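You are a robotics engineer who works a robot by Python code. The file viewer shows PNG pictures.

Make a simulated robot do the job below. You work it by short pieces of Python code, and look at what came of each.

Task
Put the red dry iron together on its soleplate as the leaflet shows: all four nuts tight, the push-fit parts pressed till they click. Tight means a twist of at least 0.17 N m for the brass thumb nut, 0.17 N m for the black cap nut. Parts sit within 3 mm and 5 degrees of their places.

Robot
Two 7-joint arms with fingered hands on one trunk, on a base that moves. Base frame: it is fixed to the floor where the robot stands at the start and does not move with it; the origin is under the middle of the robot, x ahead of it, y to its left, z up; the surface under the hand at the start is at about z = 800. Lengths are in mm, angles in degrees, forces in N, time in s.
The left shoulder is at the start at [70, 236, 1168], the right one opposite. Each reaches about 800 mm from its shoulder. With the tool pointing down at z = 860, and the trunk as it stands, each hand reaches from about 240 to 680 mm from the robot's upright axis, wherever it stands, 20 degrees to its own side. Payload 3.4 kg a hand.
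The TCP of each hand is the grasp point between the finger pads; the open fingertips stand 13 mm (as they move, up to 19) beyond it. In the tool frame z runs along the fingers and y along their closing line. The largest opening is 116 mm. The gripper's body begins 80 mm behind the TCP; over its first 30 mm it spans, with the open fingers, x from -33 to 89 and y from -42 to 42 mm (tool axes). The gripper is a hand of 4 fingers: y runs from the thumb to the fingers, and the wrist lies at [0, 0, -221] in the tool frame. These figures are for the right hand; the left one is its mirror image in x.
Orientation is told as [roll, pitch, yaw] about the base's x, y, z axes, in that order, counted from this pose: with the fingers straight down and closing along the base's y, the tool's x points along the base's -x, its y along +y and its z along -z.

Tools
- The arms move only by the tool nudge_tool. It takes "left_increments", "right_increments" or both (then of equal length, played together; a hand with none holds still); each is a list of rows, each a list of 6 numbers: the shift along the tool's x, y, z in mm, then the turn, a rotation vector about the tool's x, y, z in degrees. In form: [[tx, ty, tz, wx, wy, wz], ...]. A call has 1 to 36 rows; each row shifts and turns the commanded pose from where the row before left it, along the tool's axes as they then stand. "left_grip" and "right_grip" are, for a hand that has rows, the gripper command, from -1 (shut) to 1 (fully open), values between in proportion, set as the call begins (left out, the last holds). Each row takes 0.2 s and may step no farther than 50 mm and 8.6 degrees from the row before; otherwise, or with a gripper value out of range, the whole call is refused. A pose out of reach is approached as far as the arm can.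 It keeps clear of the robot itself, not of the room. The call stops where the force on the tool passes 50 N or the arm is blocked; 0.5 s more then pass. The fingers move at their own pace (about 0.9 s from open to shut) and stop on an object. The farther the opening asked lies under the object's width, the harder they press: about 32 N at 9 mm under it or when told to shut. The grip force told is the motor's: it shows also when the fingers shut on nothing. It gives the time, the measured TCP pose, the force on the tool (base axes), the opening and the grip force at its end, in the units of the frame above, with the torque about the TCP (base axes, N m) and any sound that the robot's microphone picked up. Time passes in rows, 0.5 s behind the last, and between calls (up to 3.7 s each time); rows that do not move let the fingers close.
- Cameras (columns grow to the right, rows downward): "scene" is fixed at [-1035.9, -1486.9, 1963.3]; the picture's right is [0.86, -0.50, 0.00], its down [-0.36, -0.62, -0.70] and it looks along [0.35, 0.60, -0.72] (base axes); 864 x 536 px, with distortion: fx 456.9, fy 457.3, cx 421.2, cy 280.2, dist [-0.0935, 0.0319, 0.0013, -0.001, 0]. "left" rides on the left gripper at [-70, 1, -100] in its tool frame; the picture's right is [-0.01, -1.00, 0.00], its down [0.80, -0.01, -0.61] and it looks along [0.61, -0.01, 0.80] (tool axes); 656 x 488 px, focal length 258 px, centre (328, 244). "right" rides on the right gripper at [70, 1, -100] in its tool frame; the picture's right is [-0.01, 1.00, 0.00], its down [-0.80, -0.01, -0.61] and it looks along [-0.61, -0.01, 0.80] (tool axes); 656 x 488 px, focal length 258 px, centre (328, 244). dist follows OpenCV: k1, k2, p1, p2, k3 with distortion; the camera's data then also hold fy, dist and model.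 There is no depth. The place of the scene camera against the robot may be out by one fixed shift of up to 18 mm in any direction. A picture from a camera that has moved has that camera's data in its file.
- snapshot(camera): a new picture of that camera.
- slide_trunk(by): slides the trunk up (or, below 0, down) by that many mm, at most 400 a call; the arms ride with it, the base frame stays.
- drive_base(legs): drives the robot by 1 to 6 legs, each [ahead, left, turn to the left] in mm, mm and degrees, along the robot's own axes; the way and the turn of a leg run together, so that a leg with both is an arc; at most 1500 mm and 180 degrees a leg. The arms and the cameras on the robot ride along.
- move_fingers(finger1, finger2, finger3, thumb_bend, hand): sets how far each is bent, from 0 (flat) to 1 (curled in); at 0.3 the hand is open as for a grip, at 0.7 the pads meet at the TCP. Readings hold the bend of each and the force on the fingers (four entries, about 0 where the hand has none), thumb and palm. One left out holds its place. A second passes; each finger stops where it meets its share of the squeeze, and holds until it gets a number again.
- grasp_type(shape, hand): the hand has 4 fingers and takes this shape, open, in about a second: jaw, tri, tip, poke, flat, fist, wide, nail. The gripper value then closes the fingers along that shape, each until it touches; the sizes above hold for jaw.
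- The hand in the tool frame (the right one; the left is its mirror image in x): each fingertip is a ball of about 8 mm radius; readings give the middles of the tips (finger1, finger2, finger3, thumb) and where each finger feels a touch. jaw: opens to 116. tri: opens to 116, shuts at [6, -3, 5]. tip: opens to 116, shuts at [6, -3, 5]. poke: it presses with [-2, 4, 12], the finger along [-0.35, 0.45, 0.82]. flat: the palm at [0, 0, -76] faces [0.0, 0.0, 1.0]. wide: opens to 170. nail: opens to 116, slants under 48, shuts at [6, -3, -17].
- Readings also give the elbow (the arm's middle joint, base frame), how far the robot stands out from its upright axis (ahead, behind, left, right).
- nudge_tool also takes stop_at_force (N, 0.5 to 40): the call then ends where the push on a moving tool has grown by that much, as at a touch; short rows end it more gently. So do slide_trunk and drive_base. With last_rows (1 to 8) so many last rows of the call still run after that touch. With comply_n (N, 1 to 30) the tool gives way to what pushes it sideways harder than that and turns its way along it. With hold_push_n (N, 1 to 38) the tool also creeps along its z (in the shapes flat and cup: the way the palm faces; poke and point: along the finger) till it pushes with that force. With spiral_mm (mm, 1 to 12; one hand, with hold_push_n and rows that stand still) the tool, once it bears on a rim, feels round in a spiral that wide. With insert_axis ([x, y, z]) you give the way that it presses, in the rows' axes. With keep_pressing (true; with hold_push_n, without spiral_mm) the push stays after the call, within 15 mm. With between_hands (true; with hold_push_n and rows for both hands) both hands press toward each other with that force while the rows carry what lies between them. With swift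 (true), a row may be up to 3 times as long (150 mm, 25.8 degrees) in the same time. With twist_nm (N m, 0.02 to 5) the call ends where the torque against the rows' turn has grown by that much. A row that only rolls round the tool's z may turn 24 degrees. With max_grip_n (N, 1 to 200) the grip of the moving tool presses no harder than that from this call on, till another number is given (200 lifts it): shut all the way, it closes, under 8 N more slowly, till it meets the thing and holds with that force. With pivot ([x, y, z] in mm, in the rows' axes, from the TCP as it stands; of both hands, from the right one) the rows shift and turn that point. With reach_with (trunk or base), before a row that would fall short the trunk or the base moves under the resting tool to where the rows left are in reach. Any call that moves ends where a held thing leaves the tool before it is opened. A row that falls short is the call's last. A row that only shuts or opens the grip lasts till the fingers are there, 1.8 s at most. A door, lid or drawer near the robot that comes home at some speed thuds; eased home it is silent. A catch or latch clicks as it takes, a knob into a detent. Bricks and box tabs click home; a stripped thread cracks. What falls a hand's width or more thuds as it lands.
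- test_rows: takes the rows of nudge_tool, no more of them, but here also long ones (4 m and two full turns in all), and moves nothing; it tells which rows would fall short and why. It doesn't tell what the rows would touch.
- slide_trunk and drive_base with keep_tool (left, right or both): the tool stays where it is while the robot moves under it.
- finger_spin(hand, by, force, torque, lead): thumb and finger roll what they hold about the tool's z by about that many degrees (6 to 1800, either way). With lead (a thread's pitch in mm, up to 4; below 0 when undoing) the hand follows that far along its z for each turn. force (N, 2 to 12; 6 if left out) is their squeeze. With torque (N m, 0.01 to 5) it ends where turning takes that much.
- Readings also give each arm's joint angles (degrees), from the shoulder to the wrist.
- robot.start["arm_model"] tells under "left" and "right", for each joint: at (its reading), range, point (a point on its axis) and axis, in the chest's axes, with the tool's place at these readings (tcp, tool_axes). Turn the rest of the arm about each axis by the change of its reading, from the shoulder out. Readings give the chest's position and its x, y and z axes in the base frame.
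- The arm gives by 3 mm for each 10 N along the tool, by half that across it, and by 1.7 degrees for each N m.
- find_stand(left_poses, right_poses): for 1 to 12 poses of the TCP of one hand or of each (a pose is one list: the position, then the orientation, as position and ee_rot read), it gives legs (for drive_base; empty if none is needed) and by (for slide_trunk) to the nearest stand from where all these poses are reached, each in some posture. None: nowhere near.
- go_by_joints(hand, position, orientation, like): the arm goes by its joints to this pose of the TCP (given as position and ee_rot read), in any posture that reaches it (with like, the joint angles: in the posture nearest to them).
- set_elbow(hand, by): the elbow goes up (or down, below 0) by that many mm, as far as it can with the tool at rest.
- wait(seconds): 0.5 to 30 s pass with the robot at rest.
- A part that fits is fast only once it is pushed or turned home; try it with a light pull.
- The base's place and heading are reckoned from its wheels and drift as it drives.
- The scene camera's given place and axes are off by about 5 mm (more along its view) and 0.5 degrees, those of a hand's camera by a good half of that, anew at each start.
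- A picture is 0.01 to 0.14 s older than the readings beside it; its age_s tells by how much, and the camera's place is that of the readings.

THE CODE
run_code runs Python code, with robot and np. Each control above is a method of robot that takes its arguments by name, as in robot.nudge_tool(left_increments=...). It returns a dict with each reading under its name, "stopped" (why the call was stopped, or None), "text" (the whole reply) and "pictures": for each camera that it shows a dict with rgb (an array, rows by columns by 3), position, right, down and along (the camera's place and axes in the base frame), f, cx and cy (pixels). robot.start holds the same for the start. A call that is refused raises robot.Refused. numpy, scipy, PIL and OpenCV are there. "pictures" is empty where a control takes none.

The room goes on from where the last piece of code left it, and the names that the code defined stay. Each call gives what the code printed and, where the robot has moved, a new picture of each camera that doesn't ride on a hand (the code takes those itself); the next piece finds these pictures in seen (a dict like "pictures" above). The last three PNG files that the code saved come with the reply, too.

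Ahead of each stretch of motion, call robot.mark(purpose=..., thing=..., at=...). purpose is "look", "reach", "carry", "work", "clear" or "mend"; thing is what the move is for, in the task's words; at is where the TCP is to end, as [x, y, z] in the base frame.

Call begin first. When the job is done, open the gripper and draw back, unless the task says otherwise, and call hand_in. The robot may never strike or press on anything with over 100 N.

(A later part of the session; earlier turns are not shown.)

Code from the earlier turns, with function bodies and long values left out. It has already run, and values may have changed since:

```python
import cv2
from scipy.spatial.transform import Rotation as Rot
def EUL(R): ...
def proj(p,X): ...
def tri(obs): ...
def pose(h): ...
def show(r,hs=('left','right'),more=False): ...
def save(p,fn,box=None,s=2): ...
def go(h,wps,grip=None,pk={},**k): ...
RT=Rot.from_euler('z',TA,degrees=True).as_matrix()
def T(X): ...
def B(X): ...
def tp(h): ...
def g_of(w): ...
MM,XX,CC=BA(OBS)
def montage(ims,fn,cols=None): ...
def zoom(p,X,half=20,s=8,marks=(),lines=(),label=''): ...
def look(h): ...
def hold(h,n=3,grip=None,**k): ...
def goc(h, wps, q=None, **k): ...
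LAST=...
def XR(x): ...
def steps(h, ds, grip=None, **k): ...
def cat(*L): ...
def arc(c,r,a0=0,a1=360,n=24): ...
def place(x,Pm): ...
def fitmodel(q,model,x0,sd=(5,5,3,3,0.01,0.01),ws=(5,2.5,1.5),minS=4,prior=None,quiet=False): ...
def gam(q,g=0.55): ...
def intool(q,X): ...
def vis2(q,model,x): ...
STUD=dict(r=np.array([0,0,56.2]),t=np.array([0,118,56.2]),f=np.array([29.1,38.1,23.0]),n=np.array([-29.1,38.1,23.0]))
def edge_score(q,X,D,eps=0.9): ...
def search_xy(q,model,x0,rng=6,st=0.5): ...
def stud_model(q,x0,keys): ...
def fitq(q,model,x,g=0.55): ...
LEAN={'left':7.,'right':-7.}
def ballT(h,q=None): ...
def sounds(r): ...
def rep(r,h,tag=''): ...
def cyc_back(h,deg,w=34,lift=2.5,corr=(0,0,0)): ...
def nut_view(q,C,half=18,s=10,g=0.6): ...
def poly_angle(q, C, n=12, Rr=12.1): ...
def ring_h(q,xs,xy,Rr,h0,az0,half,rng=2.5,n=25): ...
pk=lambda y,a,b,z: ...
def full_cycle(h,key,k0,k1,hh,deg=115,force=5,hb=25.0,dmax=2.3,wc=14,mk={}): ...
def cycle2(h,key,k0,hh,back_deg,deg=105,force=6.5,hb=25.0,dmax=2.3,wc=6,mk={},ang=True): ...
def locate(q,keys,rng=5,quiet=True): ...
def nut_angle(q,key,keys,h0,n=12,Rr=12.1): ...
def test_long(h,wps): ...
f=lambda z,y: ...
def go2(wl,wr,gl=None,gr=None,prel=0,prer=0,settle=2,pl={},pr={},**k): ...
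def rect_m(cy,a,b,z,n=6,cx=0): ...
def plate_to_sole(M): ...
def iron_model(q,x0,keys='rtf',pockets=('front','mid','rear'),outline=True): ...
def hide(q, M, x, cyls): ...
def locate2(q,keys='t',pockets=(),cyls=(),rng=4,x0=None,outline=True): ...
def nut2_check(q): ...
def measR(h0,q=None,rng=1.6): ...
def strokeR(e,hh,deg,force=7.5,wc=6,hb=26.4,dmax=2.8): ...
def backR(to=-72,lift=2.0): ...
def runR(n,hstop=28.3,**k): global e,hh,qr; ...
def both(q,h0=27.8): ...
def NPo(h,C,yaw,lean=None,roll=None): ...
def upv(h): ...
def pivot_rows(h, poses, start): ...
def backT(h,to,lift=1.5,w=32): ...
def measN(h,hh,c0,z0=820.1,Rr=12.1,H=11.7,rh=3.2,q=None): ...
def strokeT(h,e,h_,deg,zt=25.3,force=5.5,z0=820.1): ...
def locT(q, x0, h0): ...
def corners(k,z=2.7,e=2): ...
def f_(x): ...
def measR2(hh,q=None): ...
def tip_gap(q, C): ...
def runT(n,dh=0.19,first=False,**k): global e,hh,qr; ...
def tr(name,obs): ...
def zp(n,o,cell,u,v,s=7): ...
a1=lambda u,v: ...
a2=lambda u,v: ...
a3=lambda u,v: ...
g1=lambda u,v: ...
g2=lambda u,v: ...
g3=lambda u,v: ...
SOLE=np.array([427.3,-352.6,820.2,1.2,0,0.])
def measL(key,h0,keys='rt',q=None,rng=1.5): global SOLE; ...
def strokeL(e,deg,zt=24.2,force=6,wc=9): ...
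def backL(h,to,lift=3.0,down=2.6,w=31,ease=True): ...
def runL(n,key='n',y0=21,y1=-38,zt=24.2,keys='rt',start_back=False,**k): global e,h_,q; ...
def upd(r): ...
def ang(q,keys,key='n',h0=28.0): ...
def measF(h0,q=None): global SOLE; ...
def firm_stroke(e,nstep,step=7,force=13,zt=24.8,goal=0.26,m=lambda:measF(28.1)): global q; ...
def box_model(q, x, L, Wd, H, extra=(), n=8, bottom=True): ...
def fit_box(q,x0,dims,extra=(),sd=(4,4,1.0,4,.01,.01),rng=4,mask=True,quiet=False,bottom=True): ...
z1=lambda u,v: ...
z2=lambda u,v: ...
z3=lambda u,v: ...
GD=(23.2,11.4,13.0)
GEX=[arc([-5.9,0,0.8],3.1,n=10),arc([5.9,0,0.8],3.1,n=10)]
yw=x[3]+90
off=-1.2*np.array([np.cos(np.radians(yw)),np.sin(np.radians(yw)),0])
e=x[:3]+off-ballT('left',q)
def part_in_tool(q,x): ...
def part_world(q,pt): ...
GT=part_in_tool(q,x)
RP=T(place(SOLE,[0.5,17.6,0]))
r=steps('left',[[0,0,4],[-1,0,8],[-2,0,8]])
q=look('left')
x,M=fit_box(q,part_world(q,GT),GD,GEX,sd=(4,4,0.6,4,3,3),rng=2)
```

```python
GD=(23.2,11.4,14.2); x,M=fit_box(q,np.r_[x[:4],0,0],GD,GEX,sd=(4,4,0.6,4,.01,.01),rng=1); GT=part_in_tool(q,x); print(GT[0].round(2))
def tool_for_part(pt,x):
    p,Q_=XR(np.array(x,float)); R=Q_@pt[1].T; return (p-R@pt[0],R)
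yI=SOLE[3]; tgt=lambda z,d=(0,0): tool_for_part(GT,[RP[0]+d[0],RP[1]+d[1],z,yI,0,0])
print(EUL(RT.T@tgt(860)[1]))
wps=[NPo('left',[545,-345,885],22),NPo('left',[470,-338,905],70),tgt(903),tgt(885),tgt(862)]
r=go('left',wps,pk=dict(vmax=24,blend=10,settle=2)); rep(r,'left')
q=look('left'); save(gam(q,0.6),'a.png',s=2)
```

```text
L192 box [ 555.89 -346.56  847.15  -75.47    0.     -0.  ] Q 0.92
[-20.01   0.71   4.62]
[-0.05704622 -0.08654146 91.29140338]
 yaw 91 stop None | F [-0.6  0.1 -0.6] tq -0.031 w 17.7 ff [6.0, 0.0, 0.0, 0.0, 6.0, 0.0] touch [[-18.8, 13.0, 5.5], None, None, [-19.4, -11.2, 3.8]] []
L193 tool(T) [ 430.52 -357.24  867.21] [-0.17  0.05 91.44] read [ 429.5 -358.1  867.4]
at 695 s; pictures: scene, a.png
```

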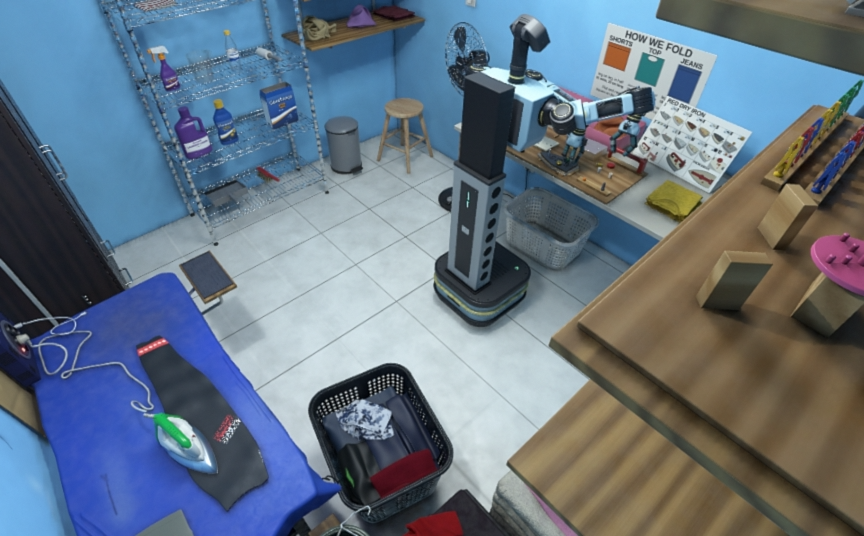

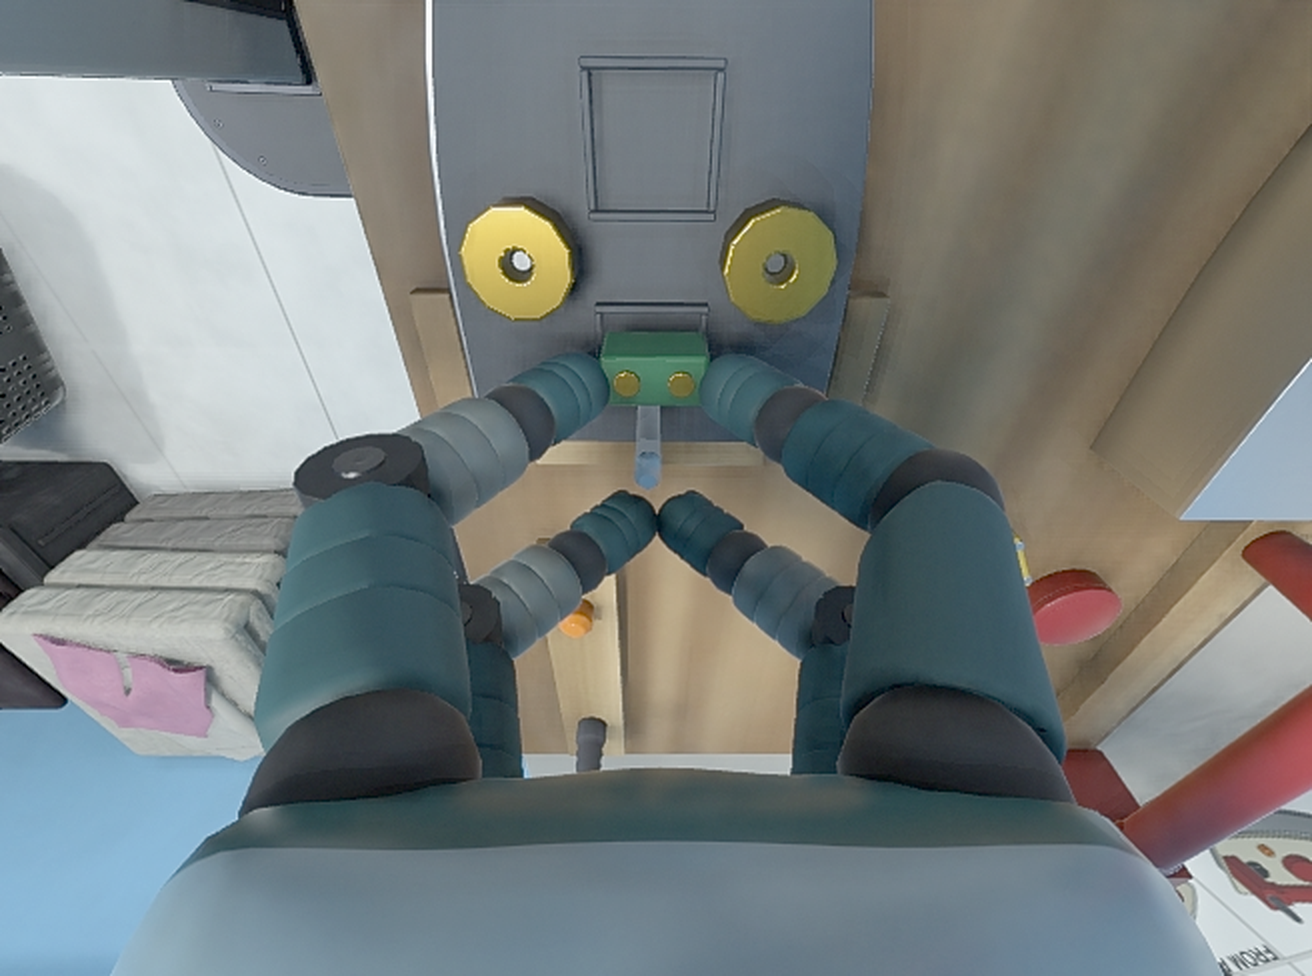

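```python
def nuts_model(q,x0,keys='nf'):
    Rz=Rot.from_euler('z',-x0[3],degrees=True).as_matrix(); L=[]
    for k in keys:
        N1=STUD[k]*[1,1,0]+[0,0,28.0]; m=cat(arc([0,0,0],11.95,n=24),arc([0,0,0],3.2,n=10)); L.append((m[0]+N1,m[1]))
    return cat(*L)
def locate3(q,studs='r',nuts='nf',cyls=(),rng=4,x0=None,quiet=False):
    x0=SOLE if x0 is None else x0
    M=cat(*([stud_model(q,x0,studs)] if studs else []),*([nuts_model(q,x0,nuts)] if nuts else [])); M=hide(q,vis2(q,M,x0),x0,cyls); G=gam(q); best=None
    for dz in (-1.2,0,1.2):
        x=search_xy(G,M,x0+[0,0,dz,0,0,0],rng,0.4); x=fitmodel(G,M,x,sd=(3,3,1.2,0.5,.01,.01),ws=(2,1.5,1.5),prior=np.r_[x[:2],x0[2:]],minS=1.5,quiet=True)
        sc=edge_score(G,place(x,M[0]),M[1]@XR(x)[1].T,0.7).mean()
        if best is None or sc>best[0]: best=(sc,x)
    x=best[1]; q['xs']=x
    if not quiet: print(q['name'],'iron',x[:4].round(2),'Q %.2f'%fitq(q,M,x))
    return x,M
def sole_view(q,xs,x0,x1,y0,y1,z,s=10,g=0.5):
    # picture on a plane of the iron: x to the right, y up
    Xs,Ys=np.meshgrid(np.arange(x0,x1,1/s),np.arange(y1,y0,-1/s)); uv=proj(q,place(xs,np.stack([Xs,Ys,np.full_like(Xs,z)],-1))).astype(np.float32)
    im=cv2.remap(gam(q,g)['rgb'],uv[...,0],uv[...,1],cv2.INTER_CUBIC)
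    for y in np.arange(np.ceil(y0/10)*10,y1,10):
        for x in np.arange(np.ceil(x0/10)*10,x1,10): cv2.drawMarker(im,(int((x-x0)*s),int((y1-y)*s)),(255,255,0),cv2.MARKER_CROSS,5,1)
        cv2.putText(im,str(int(y)),(2,int((y1-y)*s)+4),0,0.4,(255,255,0),1)
    return im
xs,M=locate3(q); xg,Mg=fit_box(q,part_world(q,GT),GD,GEX,sd=(4,4,0.3,4,.01,.01),rng=1)
print('block in iron frame',(XR(xs)[1].T@(B(xg[:3])-XR(xs)[0])).round(2),xg[3]-xs[3])
ims=[sole_view(q,xs,-25,25,0,110,17.5)]
for n in ('L176','L165'):
    qq=CC[n]; x_,_=locate3(qq,'rt' if n=='L176' else 'r'); ims.append(sole_view(qq,x_,-25,25,0,110,17.5))
montage(ims,'a.png')
```

```text
L193 iron [ 428.26 -355.25  819.28    1.12] Q 0.69
L193 box [ 429.27 -336.91  863.17    1.1    -0.13   -0.12] Q 0.82
block in iron frame [ 1.37 18.31 43.89] -0.015854412978113075
L176 iron [ 428.21 -356.3   819.58    1.5 ] Q 0.67
L165 iron [ 426.81 -353.71  820.4     1.13] Q 0.52
at 695 s; pictures: a.png
```

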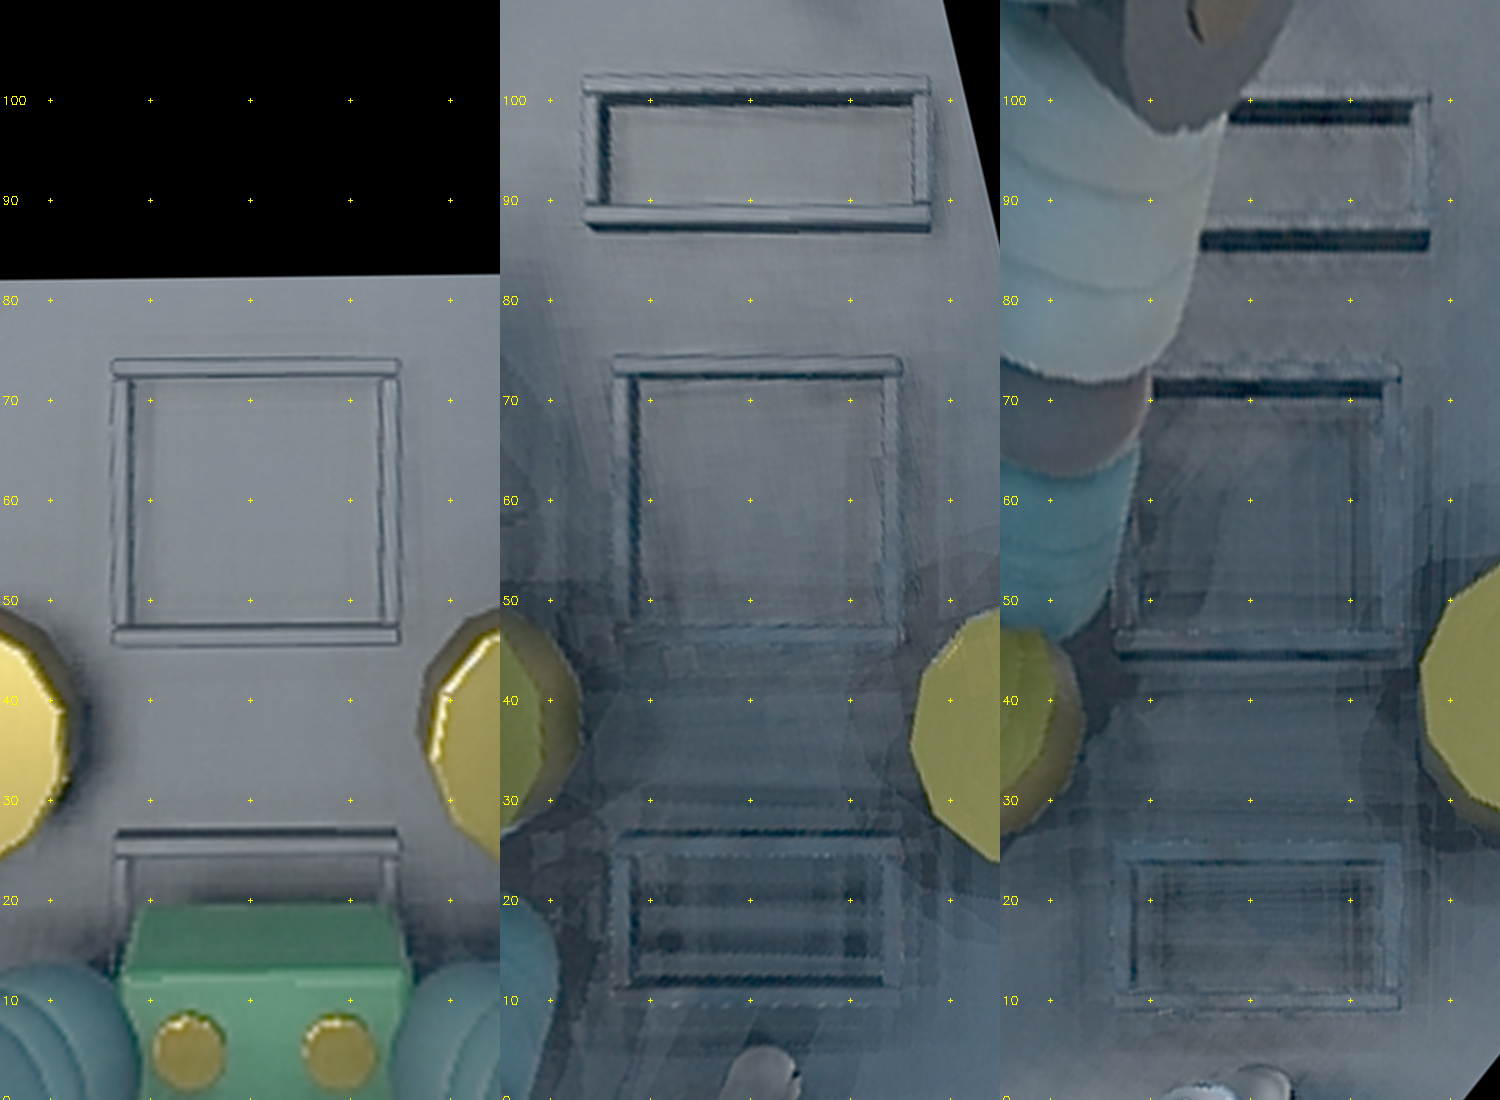

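```python
PK={'rear':np.array([0.7,17.8]),'mid':np.array([0.7,59.8]),'front':np.array([0.7,95.1])}
def in_iron(xs,x): p,Q_=XR(xs); return Q_.T@(B(x[:3])-p)
def iron_dir(xs,v): return T(XR(xs)[1]@np.array(v,float))
def check_green():
    global q,xs,xg
    q=look('left'); xs,M=locate3(q,x0=xs); xg,Mg=fit_box(q,part_world(q,GT),GD,GEX,sd=(4,4,0.3,4,.01,.01),rng=1,quiet=True)
    l=in_iron(xs,xg); print('block',l.round(2),'turn %.1f'%(xg[3]-xs[3])); return l
l=in_iron(xs,xg); d=iron_dir(xs,np.r_[0.8*(PK['rear']-l[:2])+[0,-0.3],-9])
r=steps('left',[d*0.3,d*0.45,d*0.25,[0,0,0]],stop_at_force=3); rep(r,'left')
l=check_green(); montage([sole_view(q,xs,-30,30,-5,60,17.5),sole_view(q,xs,-30,30,-5,60,l[2]-14.2)],'a.png')
```

```text
yaw 91 stop None | F [ 1.  -0.2  0.1] tq 0.019 w 17.9 ff [6.1, 0.0, 0.0, 0.0, 6.0, 0.0] touch [[-19.0, 13.8, 3.6], None, None, [-19.3, -10.6, 3.6]] []
L194 tool(T) [ 431.03 -356.83  858.4 ] [-0.2   0.04 91.34] read [ 429.2 -358.4  858. ]
L194 iron [ 429.05 -354.52  819.71    1.16] Q 0.59
block [ 0.97 18.12 34.87] turn 0.2
at 696 s; pictures: scene, a.png
```

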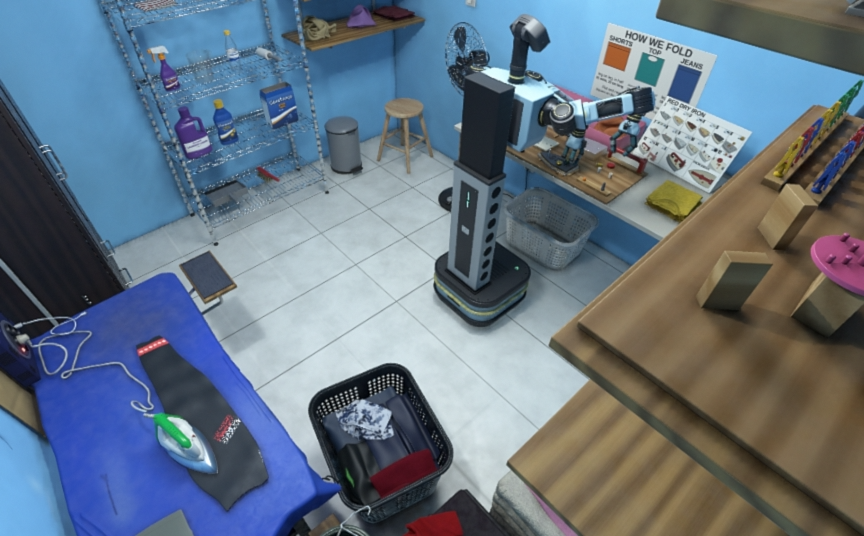

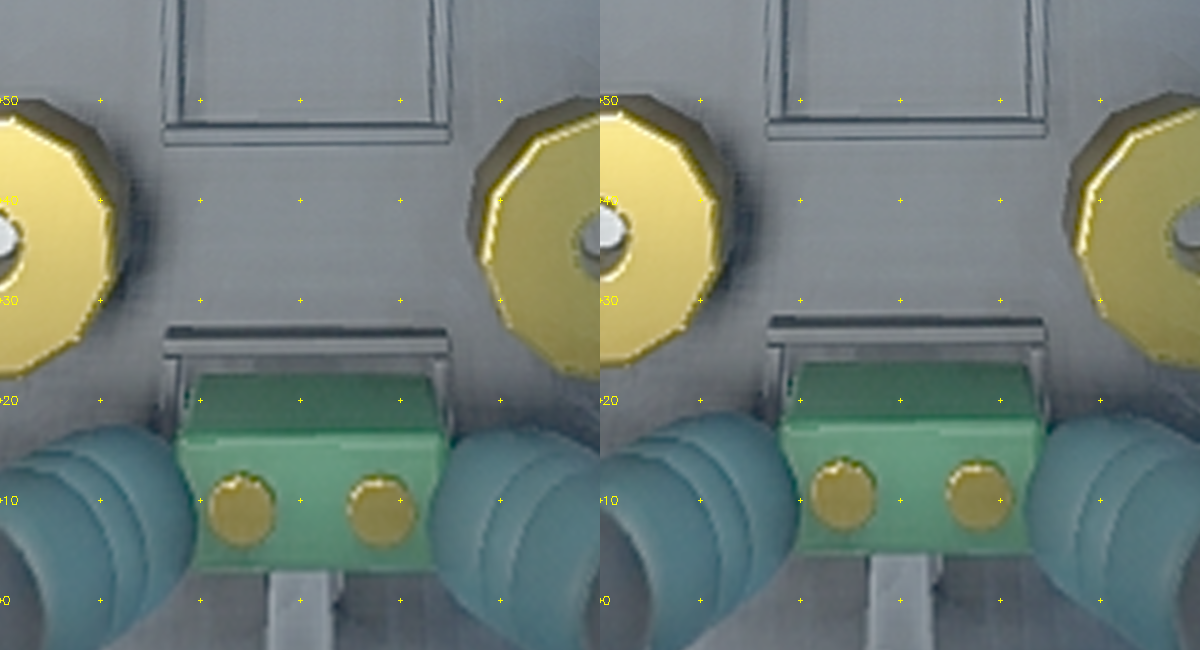

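```python
d=iron_dir(xs,[-0.4,-0.35,-1.5])
r=steps('left',[d,[0,0,-1.5]]+[[0,0,-1]]*7,stop_at_force=3); rep(r,'left')
l=check_green(); montage([sole_view(q,xs,-30,30,-5,60,17.5),sole_view(q,xs,-30,30,-5,60,l[2])],'a.png')
```

```text
|| heard: snap
 yaw 91 stop stopped in row 6 (left hand): the force on the tool changed by as much as was asked; the commanded pose now lies on the row's line, as far along as the tool got | F [0.1 1.1 1.1] tq 0.032 w 17.9 ff [6.5, 0.0, 0.0, 0.0, 6.3, 0.0] touch [[-18.2, 12.1, 3.8], None, None, [-18.8, -11.5, 4.7]] ['heard: snap']
L195 tool(T) [ 428.99 -356.65  854.62] [-0.17  0.06 91.26] read [ 428.1 -357.6  853.6]
L195 iron [ 427.63 -354.19  820.12    1.12] Q 0.60
block [ 0.63 17.68 30.28] turn 0.9
at 698 s; pictures: scene, a.png
```

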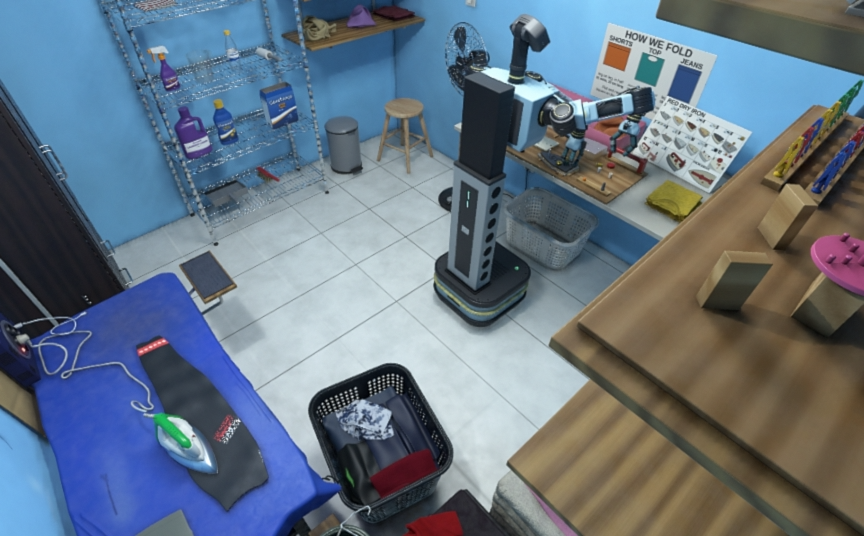

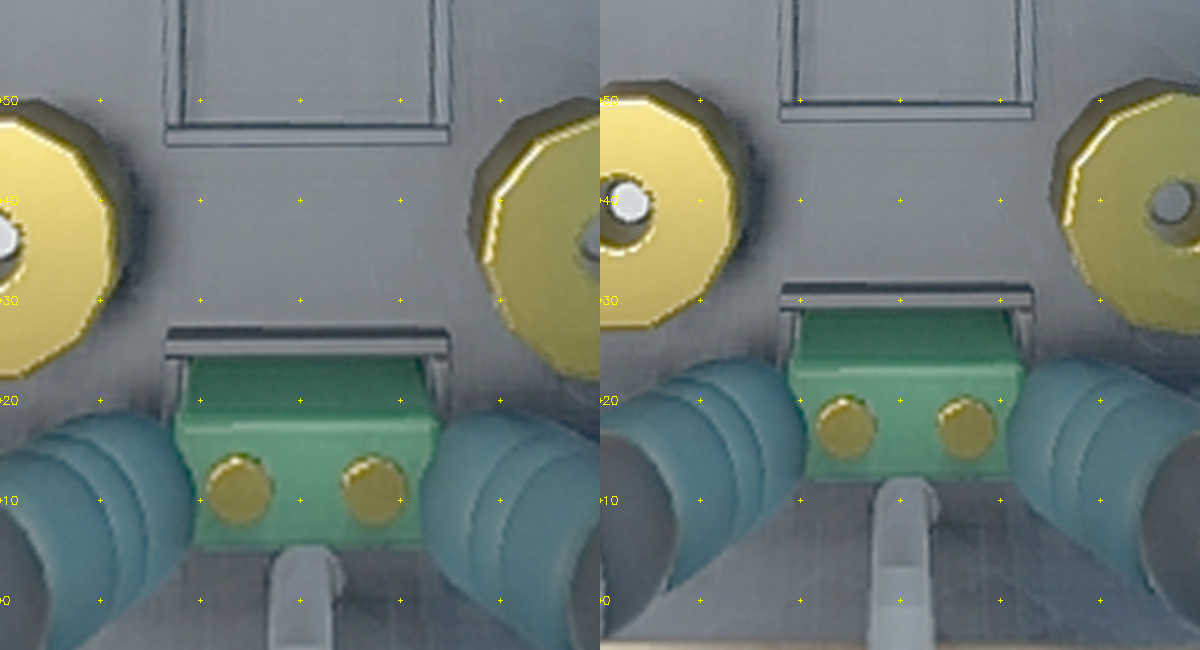

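```python
robot.mark(purpose='work',thing='green terminal block',at=pose('left')[0].round(1).tolist())
r=steps('left',[[0,0,-1],[0,0,-1],[0,0,0],[0,0,0]]); rep(r,'left','press'); print(r.get('left_mean force'))
r=steps('left',[[0,0,1.5],[0,0,1.5],[0,0,1.2],[0,0,0],[0,0,0]]); rep(r,'left','pull'); print(r.get('left_mean force'))
q=look('left'); xs,M=locate3(q,x0=xs); x_,_=fit_box(q,np.r_[T(place(xs,[0.7,17.8,30.3])),xs[3],0,0],GD,GEX,sd=(0.3,0.3,3,4,.01,.01),rng=0.5,bottom=False); print(in_iron(xs,x_).round(2))
montage([sole_view(q,xs,-30,30,-5,60,30.3)],'a.png')
```

```text
press yaw 91 stop None | F [2.1 0.9 3.8] tq 0.020 w 18.0 ff [6.2, 0.0, 0.1, 0.0, 7.8, 0.0] touch [[-19.3, 12.3, 4.1], None, None, [-19.0, -12.1, 3.9]] []
[1.36, 1.45, 2.88]
pull yaw 91 stop None | F [-0.2  0.8 -2.8] tq -0.053 w 17.5 ff [5.0, 0.0, 0.0, 0.0, 6.3, 0.0] touch [[-18.8, 12.5, 5.0], None, None, [-19.1, -13.0, 4.8]] []
[0.78, 0.74, -2.89]
L196 tool(T) [ 428.99 -356.82  857.17] [-0.11  0.19 91.26] read [ 428.3 -357.5  856.1]
L196 iron [ 427.95 -354.83  821.72    1.07] Q 0.61
L196 box [ 428.02 -336.13  852.89    0.52   -0.     -0.  ] Q 0.81
[ 0.43 18.69 31.17]
at 700 s; pictures: scene, a.png
```

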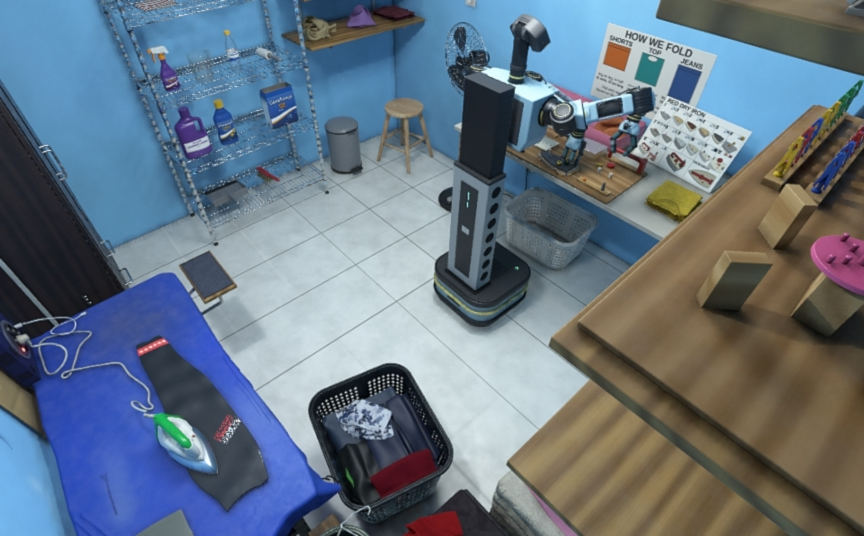

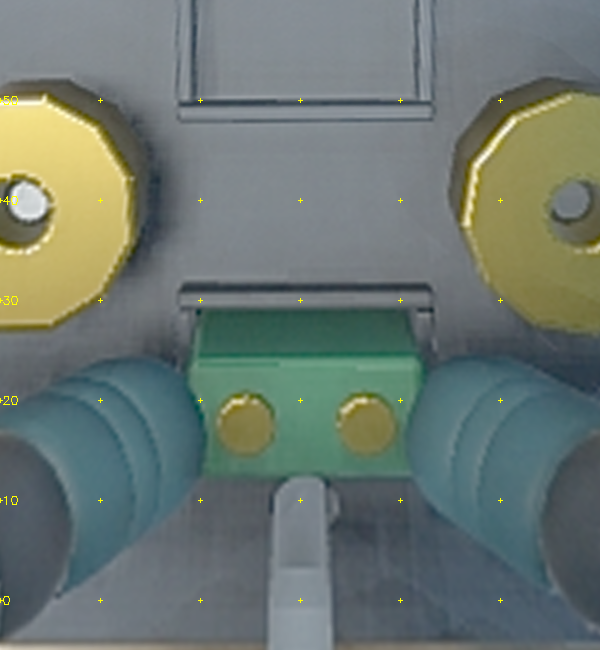

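```python
TH=B([403,17,830])
montage([zoom(gam(CC[n]),TH,half=36,s=9,label=n) for n in ('L113','L89','L88')],'a.png')
YD=(29.3,9.5,12.0); ims=[]
for n in ('L189','L190','L192'):
    qq=CC[n]; x,M=fit_box(qq,[571.5,-427,826,-61,0,0],YD,(),sd=(4,4,1.5,4,.01,.01),rng=5); ims.append(zoom(gam(qq),B(x[:3]),half=46,s=6,marks=list(place(x,M[0]))))
montage(ims,'b.png')
```

```text
L189 box [ 570.42 -427.51  824.83  -56.37   -0.      0.  ] Q 0.78
L190 box [ 568.48 -427.53  824.76  -57.2     0.      0.  ] Q 0.94
L192 box [ 568.91 -427.95  825.8   -57.25    0.     -0.  ] Q 0.76
at 700 s; pictures: a.png, b.png
```

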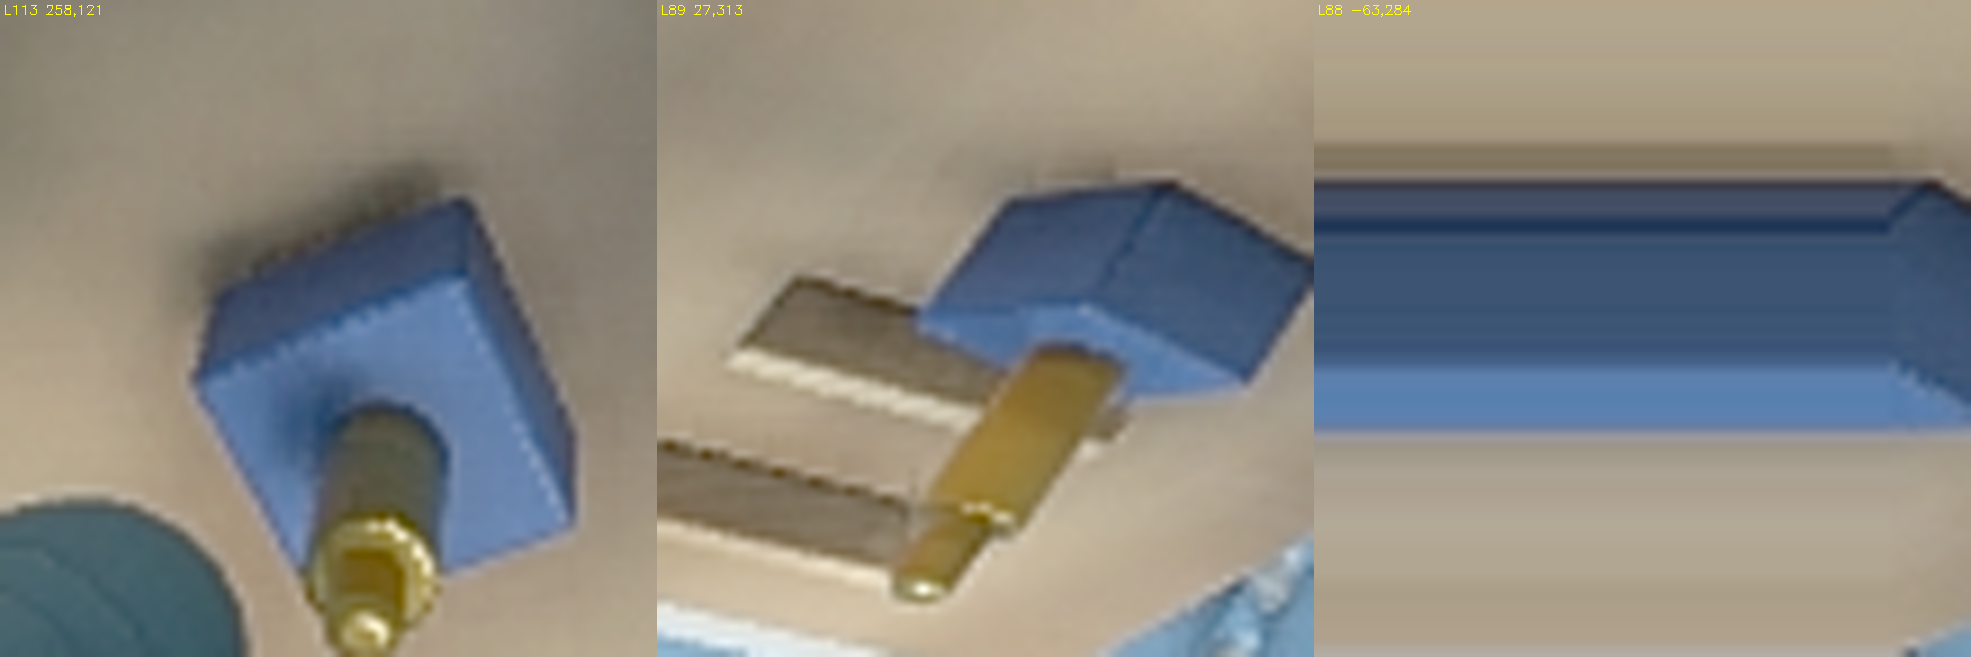

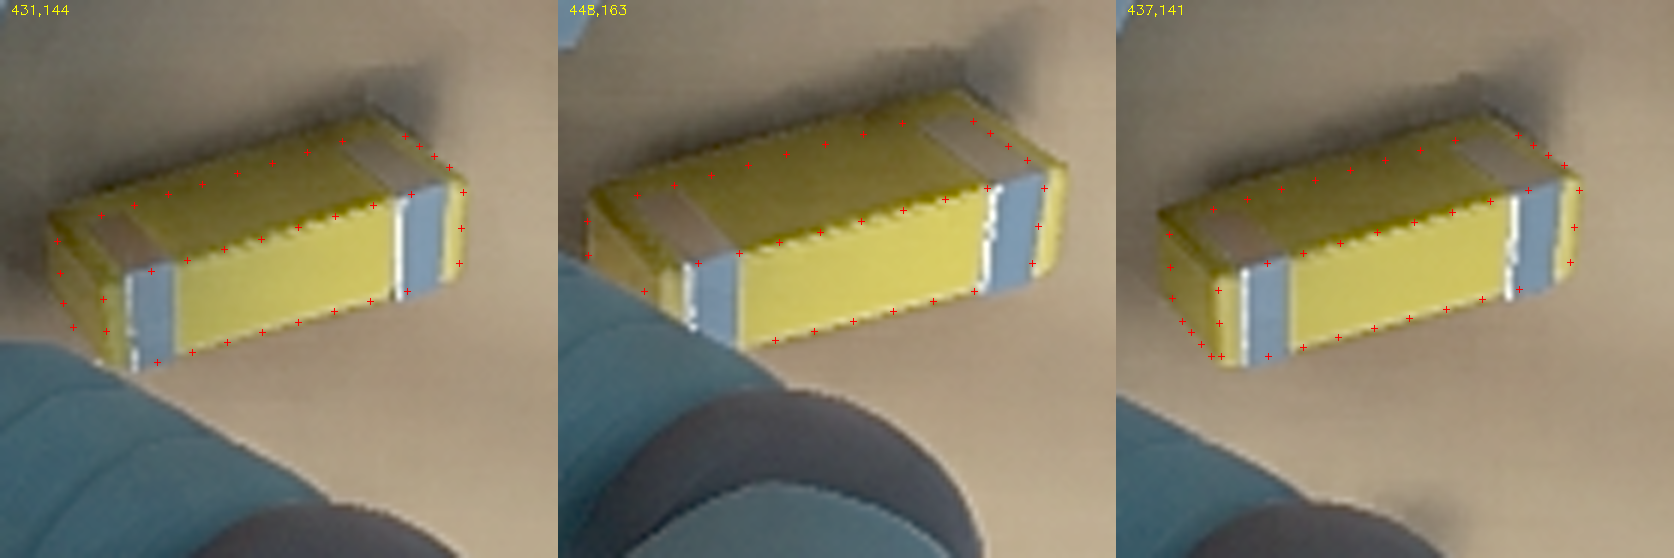

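```python
YD=(29.6,9.7,15.0); ims=[]
for n in ('L189','L192'):
    qq=CC[n]; x,M=fit_box(qq,[571,-426,828,-57,0,0],YD,(),sd=(4,4,1.5,4,.01,.01),rng=3); ims.append(zoom(gam(qq),B(x[:3]),half=46,s=6,marks=list(place(x,M[0]))))
YL=x.copy(); montage(ims,'b.png')
t1=lambda u,v: zp('L113',(258,121),(0,0),u,v,9); t2=lambda u,v: zp('L89',(27,313),(657,0),u,v,9)
for nm,o in dict(c=[t1(465,281),t2(1088,306)],cb=[t1(465,197),t2(1172,181)],l=[t1(196,382),t2(918,322)],r=[t1(574,527),t2(1250,385)],tip=[t1(365,632),t2(922,587)],sh=[t1(373,578),t2(972,515)]).items():
    X,res=tri(o); print(nm,T(X).round(1),np.abs(res).max())
```

```text
L189 box [ 570.43 -427.57  824.6   -57.5     0.     -0.  ] Q 0.79
L192 box [ 568.66 -428.68  824.85  -57.38    0.     -0.  ] Q 0.90
c [397.3   7.7 827.8] 0.1
cb [397.8   8.1 812.8] 0.1
l [407.4  28.3 827.9] 0.0
r [377.   17.7 827.6] 0.0
tip [392.2  23.  853.4] 0.0
sh [392.3  23.1 845.9] 0.1
at 700 s; pictures: b.png
```

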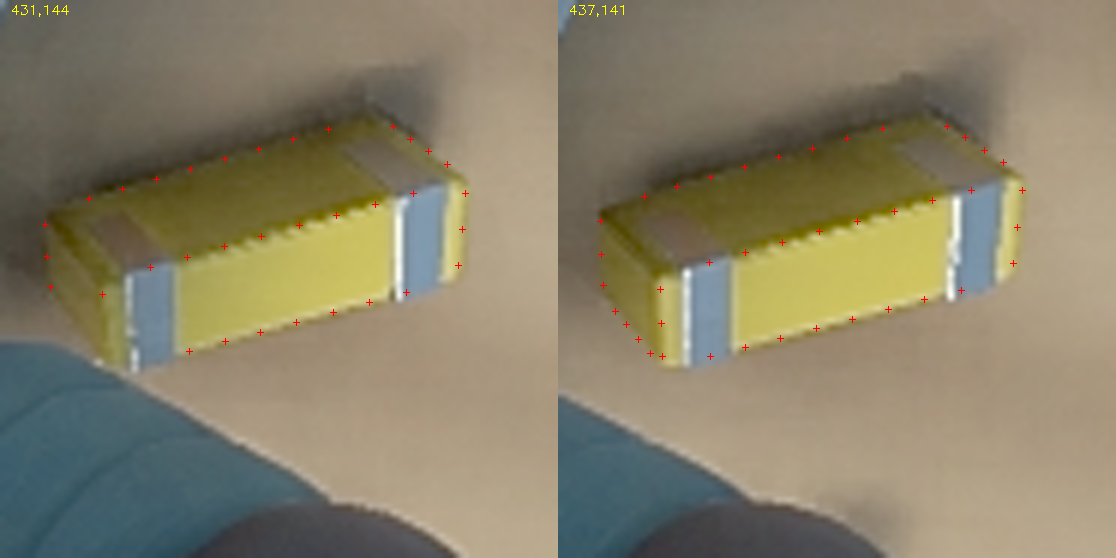

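```python
b0=ballT('left'); LEAN['left']=0.; LEAN['right']=20.
wl=[NPo('left',b0+[0,0,25],91.3),NPo('left',b0+[0,2,52],90),NPo('left',[420,-200,915],55,lean=6),NPo('left',[398,10,895],5,lean=12),NPo('left',[393.2,24.5,872],0,lean=12)]
LEAN['left']=12.
YL=np.array([571.3,-426,827.5,-57.4,0,0]); YD=(29.0,9.5,14.2)
wr=[NPo('right',[573,-440,895],28),NPo('right',[YL[0],YL[1],856],32.6)]
robot.mark(purpose='reach',thing='yellow fuse block and blue thermostat',at=NPo('right',[YL[0],YL[1],825],32.6)[0].round(1).tolist())
r=go2(wl,wr,g_of(29),g_of(40),prel=2,prer=6,pl=dict(vmax=34,blend=12)); show(r)
qr=look('right'); q=look('left'); save(gam(qr,0.7),'a.png',s=2); save(gam(q,0.7),'b.png',s=2)
```

```text
rows 18
  || right hand out of reach, approached as far as the arm can: row 18 (row 18: joint 1, 2 at its end (1 is at the shoulder); short by 6.0 mm and 1.0 degrees)
t 705.4 stopped: None
  left pos [364.1, 88.3, 882.7] rot [-0.1, 11.9, 10.1] F [0.0, -0.6, -0.2] T [0.0, 0.02, 0.01] w 29.2 gf 0.0
  right pos [621.5, -336.4, 872.7] rot [-0.4, 19.6, 41.8] F [-0.3, -0.3, 0.1] T [0.01, 0.0, 0.0] w 40.4 gf 0.0
  | right hand out of reach, approached as far as the arm can: row 18 (row 18: joint 1, 2 at its end (1 is at the shoulder); short by 6.0 mm and 1.0 degrees)
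  | left joints allow a turn about the tool's z of: [150.0, -190.0]
  | right joints allow a turn about the tool's z of: [250.0, -90.0]
R197 tool(T) [ 554.82 -438.38  872.65] [-0.33 19.72 32.02] read [ 555.2 -437.3  872.7]
L198 tool(T) [373.81  24.95 882.46] [-0.17 11.96  0.27] read [373.8  25.  882.7]
at 705 s; pictures: scene, a.png, b.png
```

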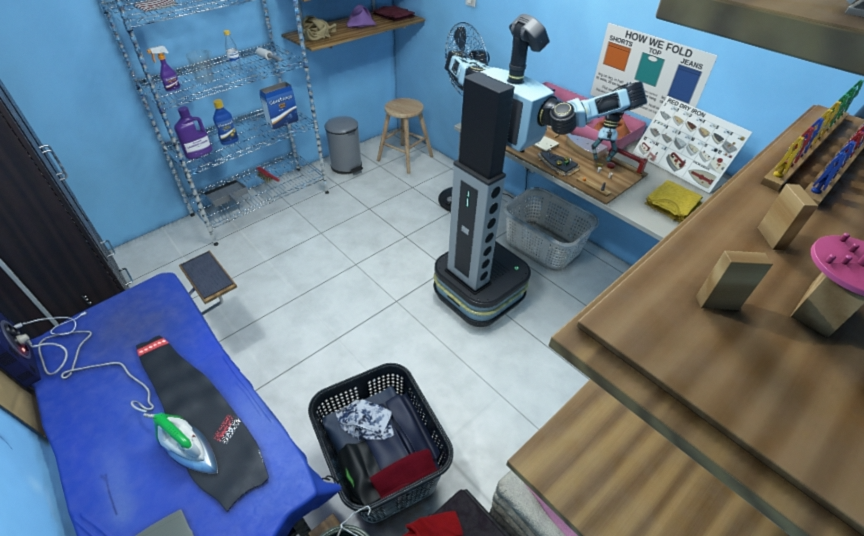

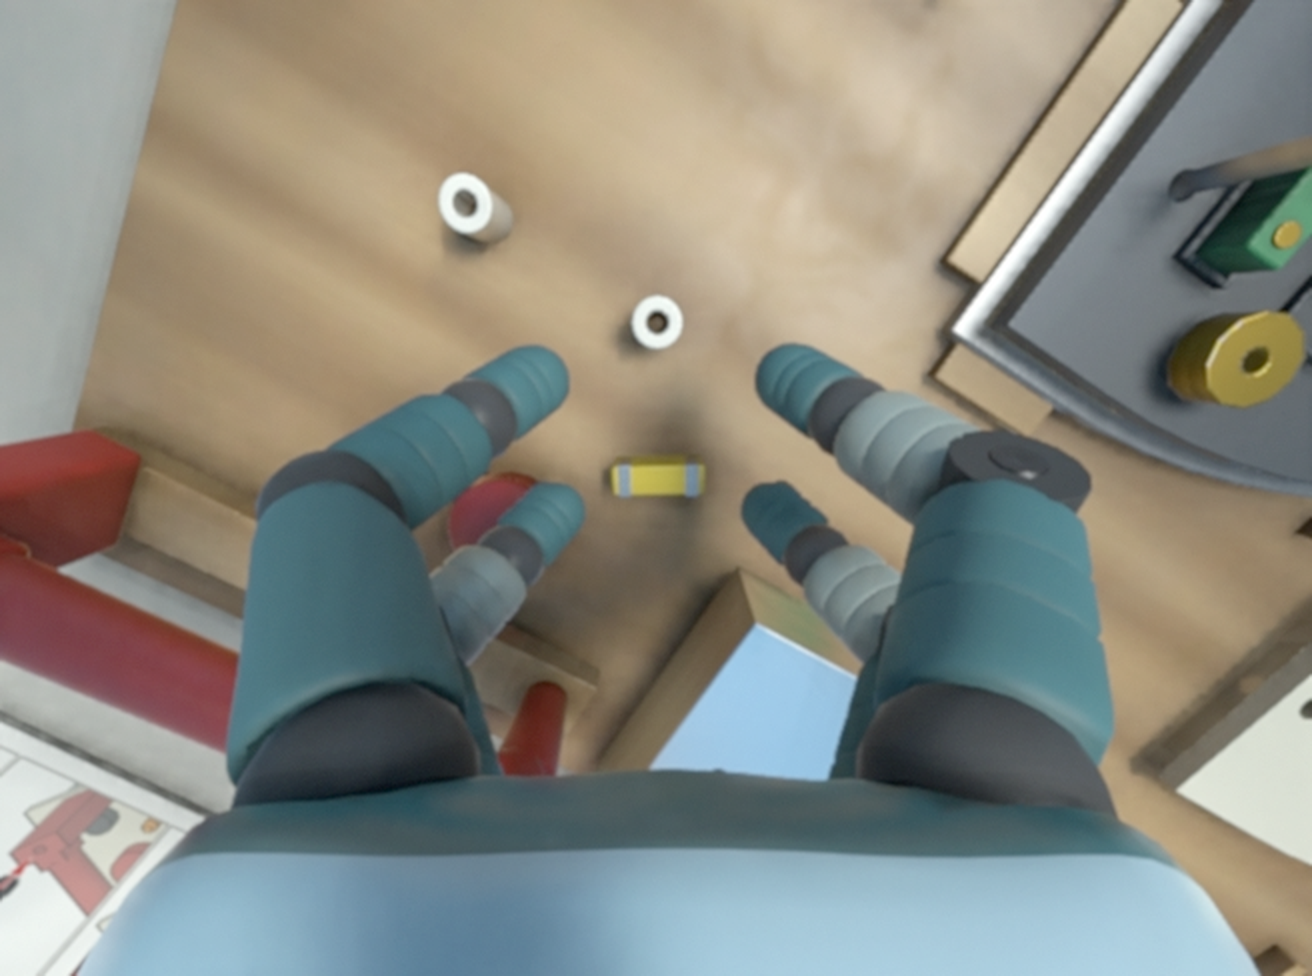

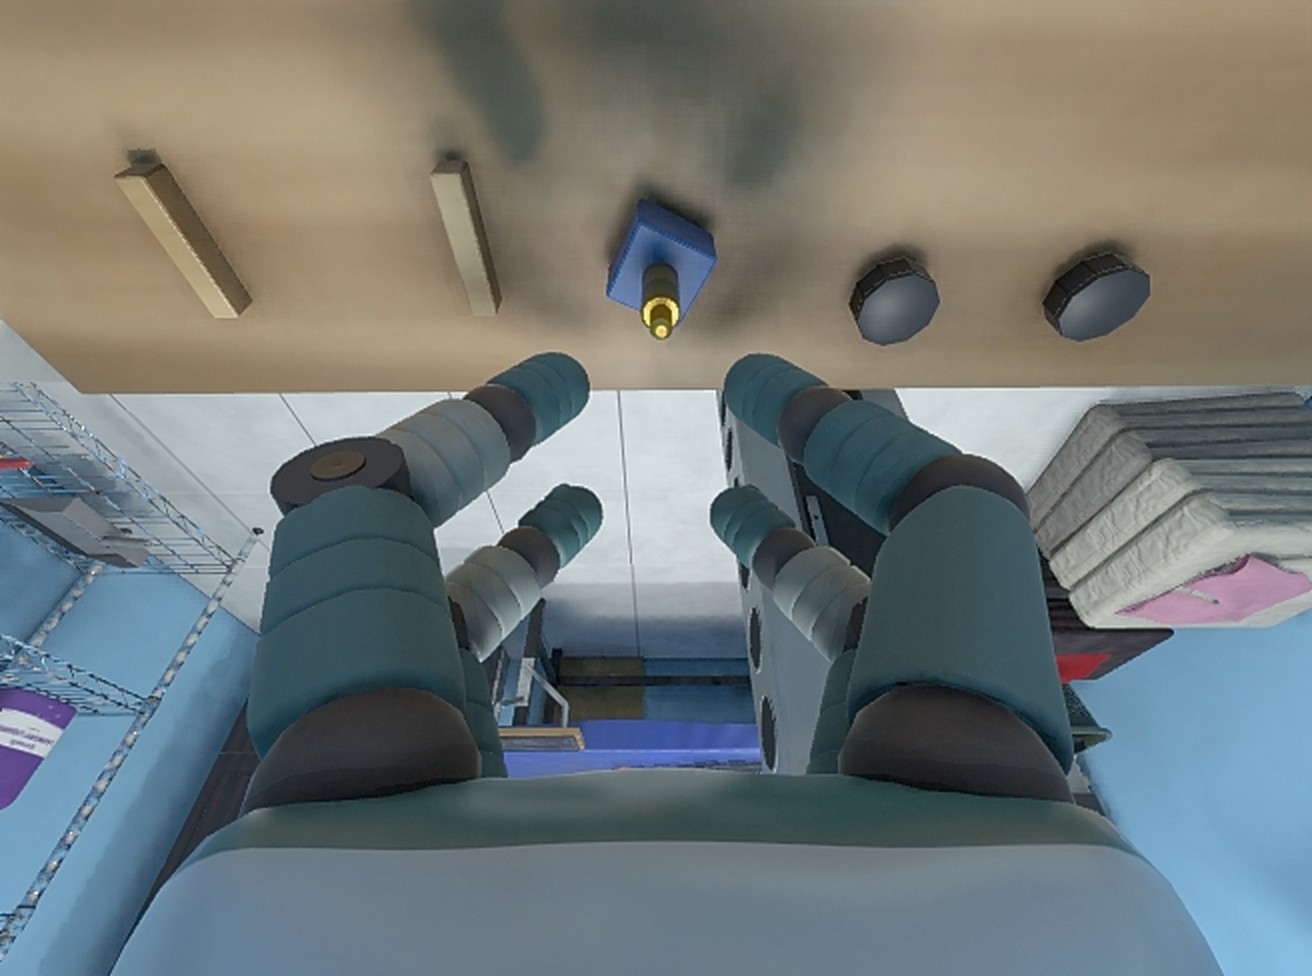

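```python
print(LAST['right_joint angles'],T(np.array(LAST['right_elbow'])),LAST['left_joint angles'],T(np.array(LAST['left_elbow'])),LAST['chest position'])
FP=T(place(SOLE,[0.7,95.1,0])); print(FP)
test_long('right',[NPo('right',[YL[0],YL[1],825],32.6)]);
import json; am=robot.start['arm_model']; print(json.dumps(am['left']))
```

```text
[-66.1, 146.4, 40.3, 92.4, 115.8, -74.9, -80.5] [ 408.83012964 -553.05703602 1245.8       ] [80.1, 70.0, -96.3, 141.4, -93.1, 86.5, -18.2] [ 299.58464688  303.23264889 1143.7       ] [144.5, -157.7, 1167.9]
[ 426.17052806 -259.9072194   820.38415334]
right hand would fall short: row 1 (row 1: joint 1, 2 at its end (1 is at the shoulder); short by 34.0 mm and 1.0 degrees; another posture of the arm reaches the last pose; with reach_with the robot looks for a place from which the rows are in reach)
right fingertips at the last pose, as now bent (base frame): [[590.0, -325.0, 837.0], [617.0, -301.0, 825.0], [654.0, -343.0, 823.0], [628.0, -367.0, 836.0]]
{"at": [111.61, 12.83, -81.49, 81.16, -70.58, 105.68, -17.37], "range": [[-66.0, 170.0], [-23.0, 147.0], [-147.0, 147.0], [2.0, 144.0], [-164.0, 164.0], [-115.0, 115.0], [-172.0, 172.0]], "point": [[67.1, 170.8, 0.0], [67.1, 237.7, -0.1], [141.4, 255.9, 29.6], [319.0, 270.9, 105.0], [371.9, 192.3, 140.8], [431.0, 2.7, 197.1], [431.2, 2.6, 142.1]], "axis": [[0.0, -1.0, 0.0014], [-0.3706, 0.0013, 0.9288], [-0.9056, -0.2225, -0.361], [0.397, -0.1454, -0.9062], [-0.2866, 0.9184, -0.2729], [0.9543, 0.2988, 0.0033], [-0.004, 0.0017, 1.0]], "slides": [false, false, false, false, false, false, false], "tcp": [431.9, 2.3, -24.3], "tool_axes": [[-1.0, -0.0002, -0.004], [-0.0002, 1.0, -0.0017], [0.004, -0.0017, -1.0]]}
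at 705 s; pictures: scene
```

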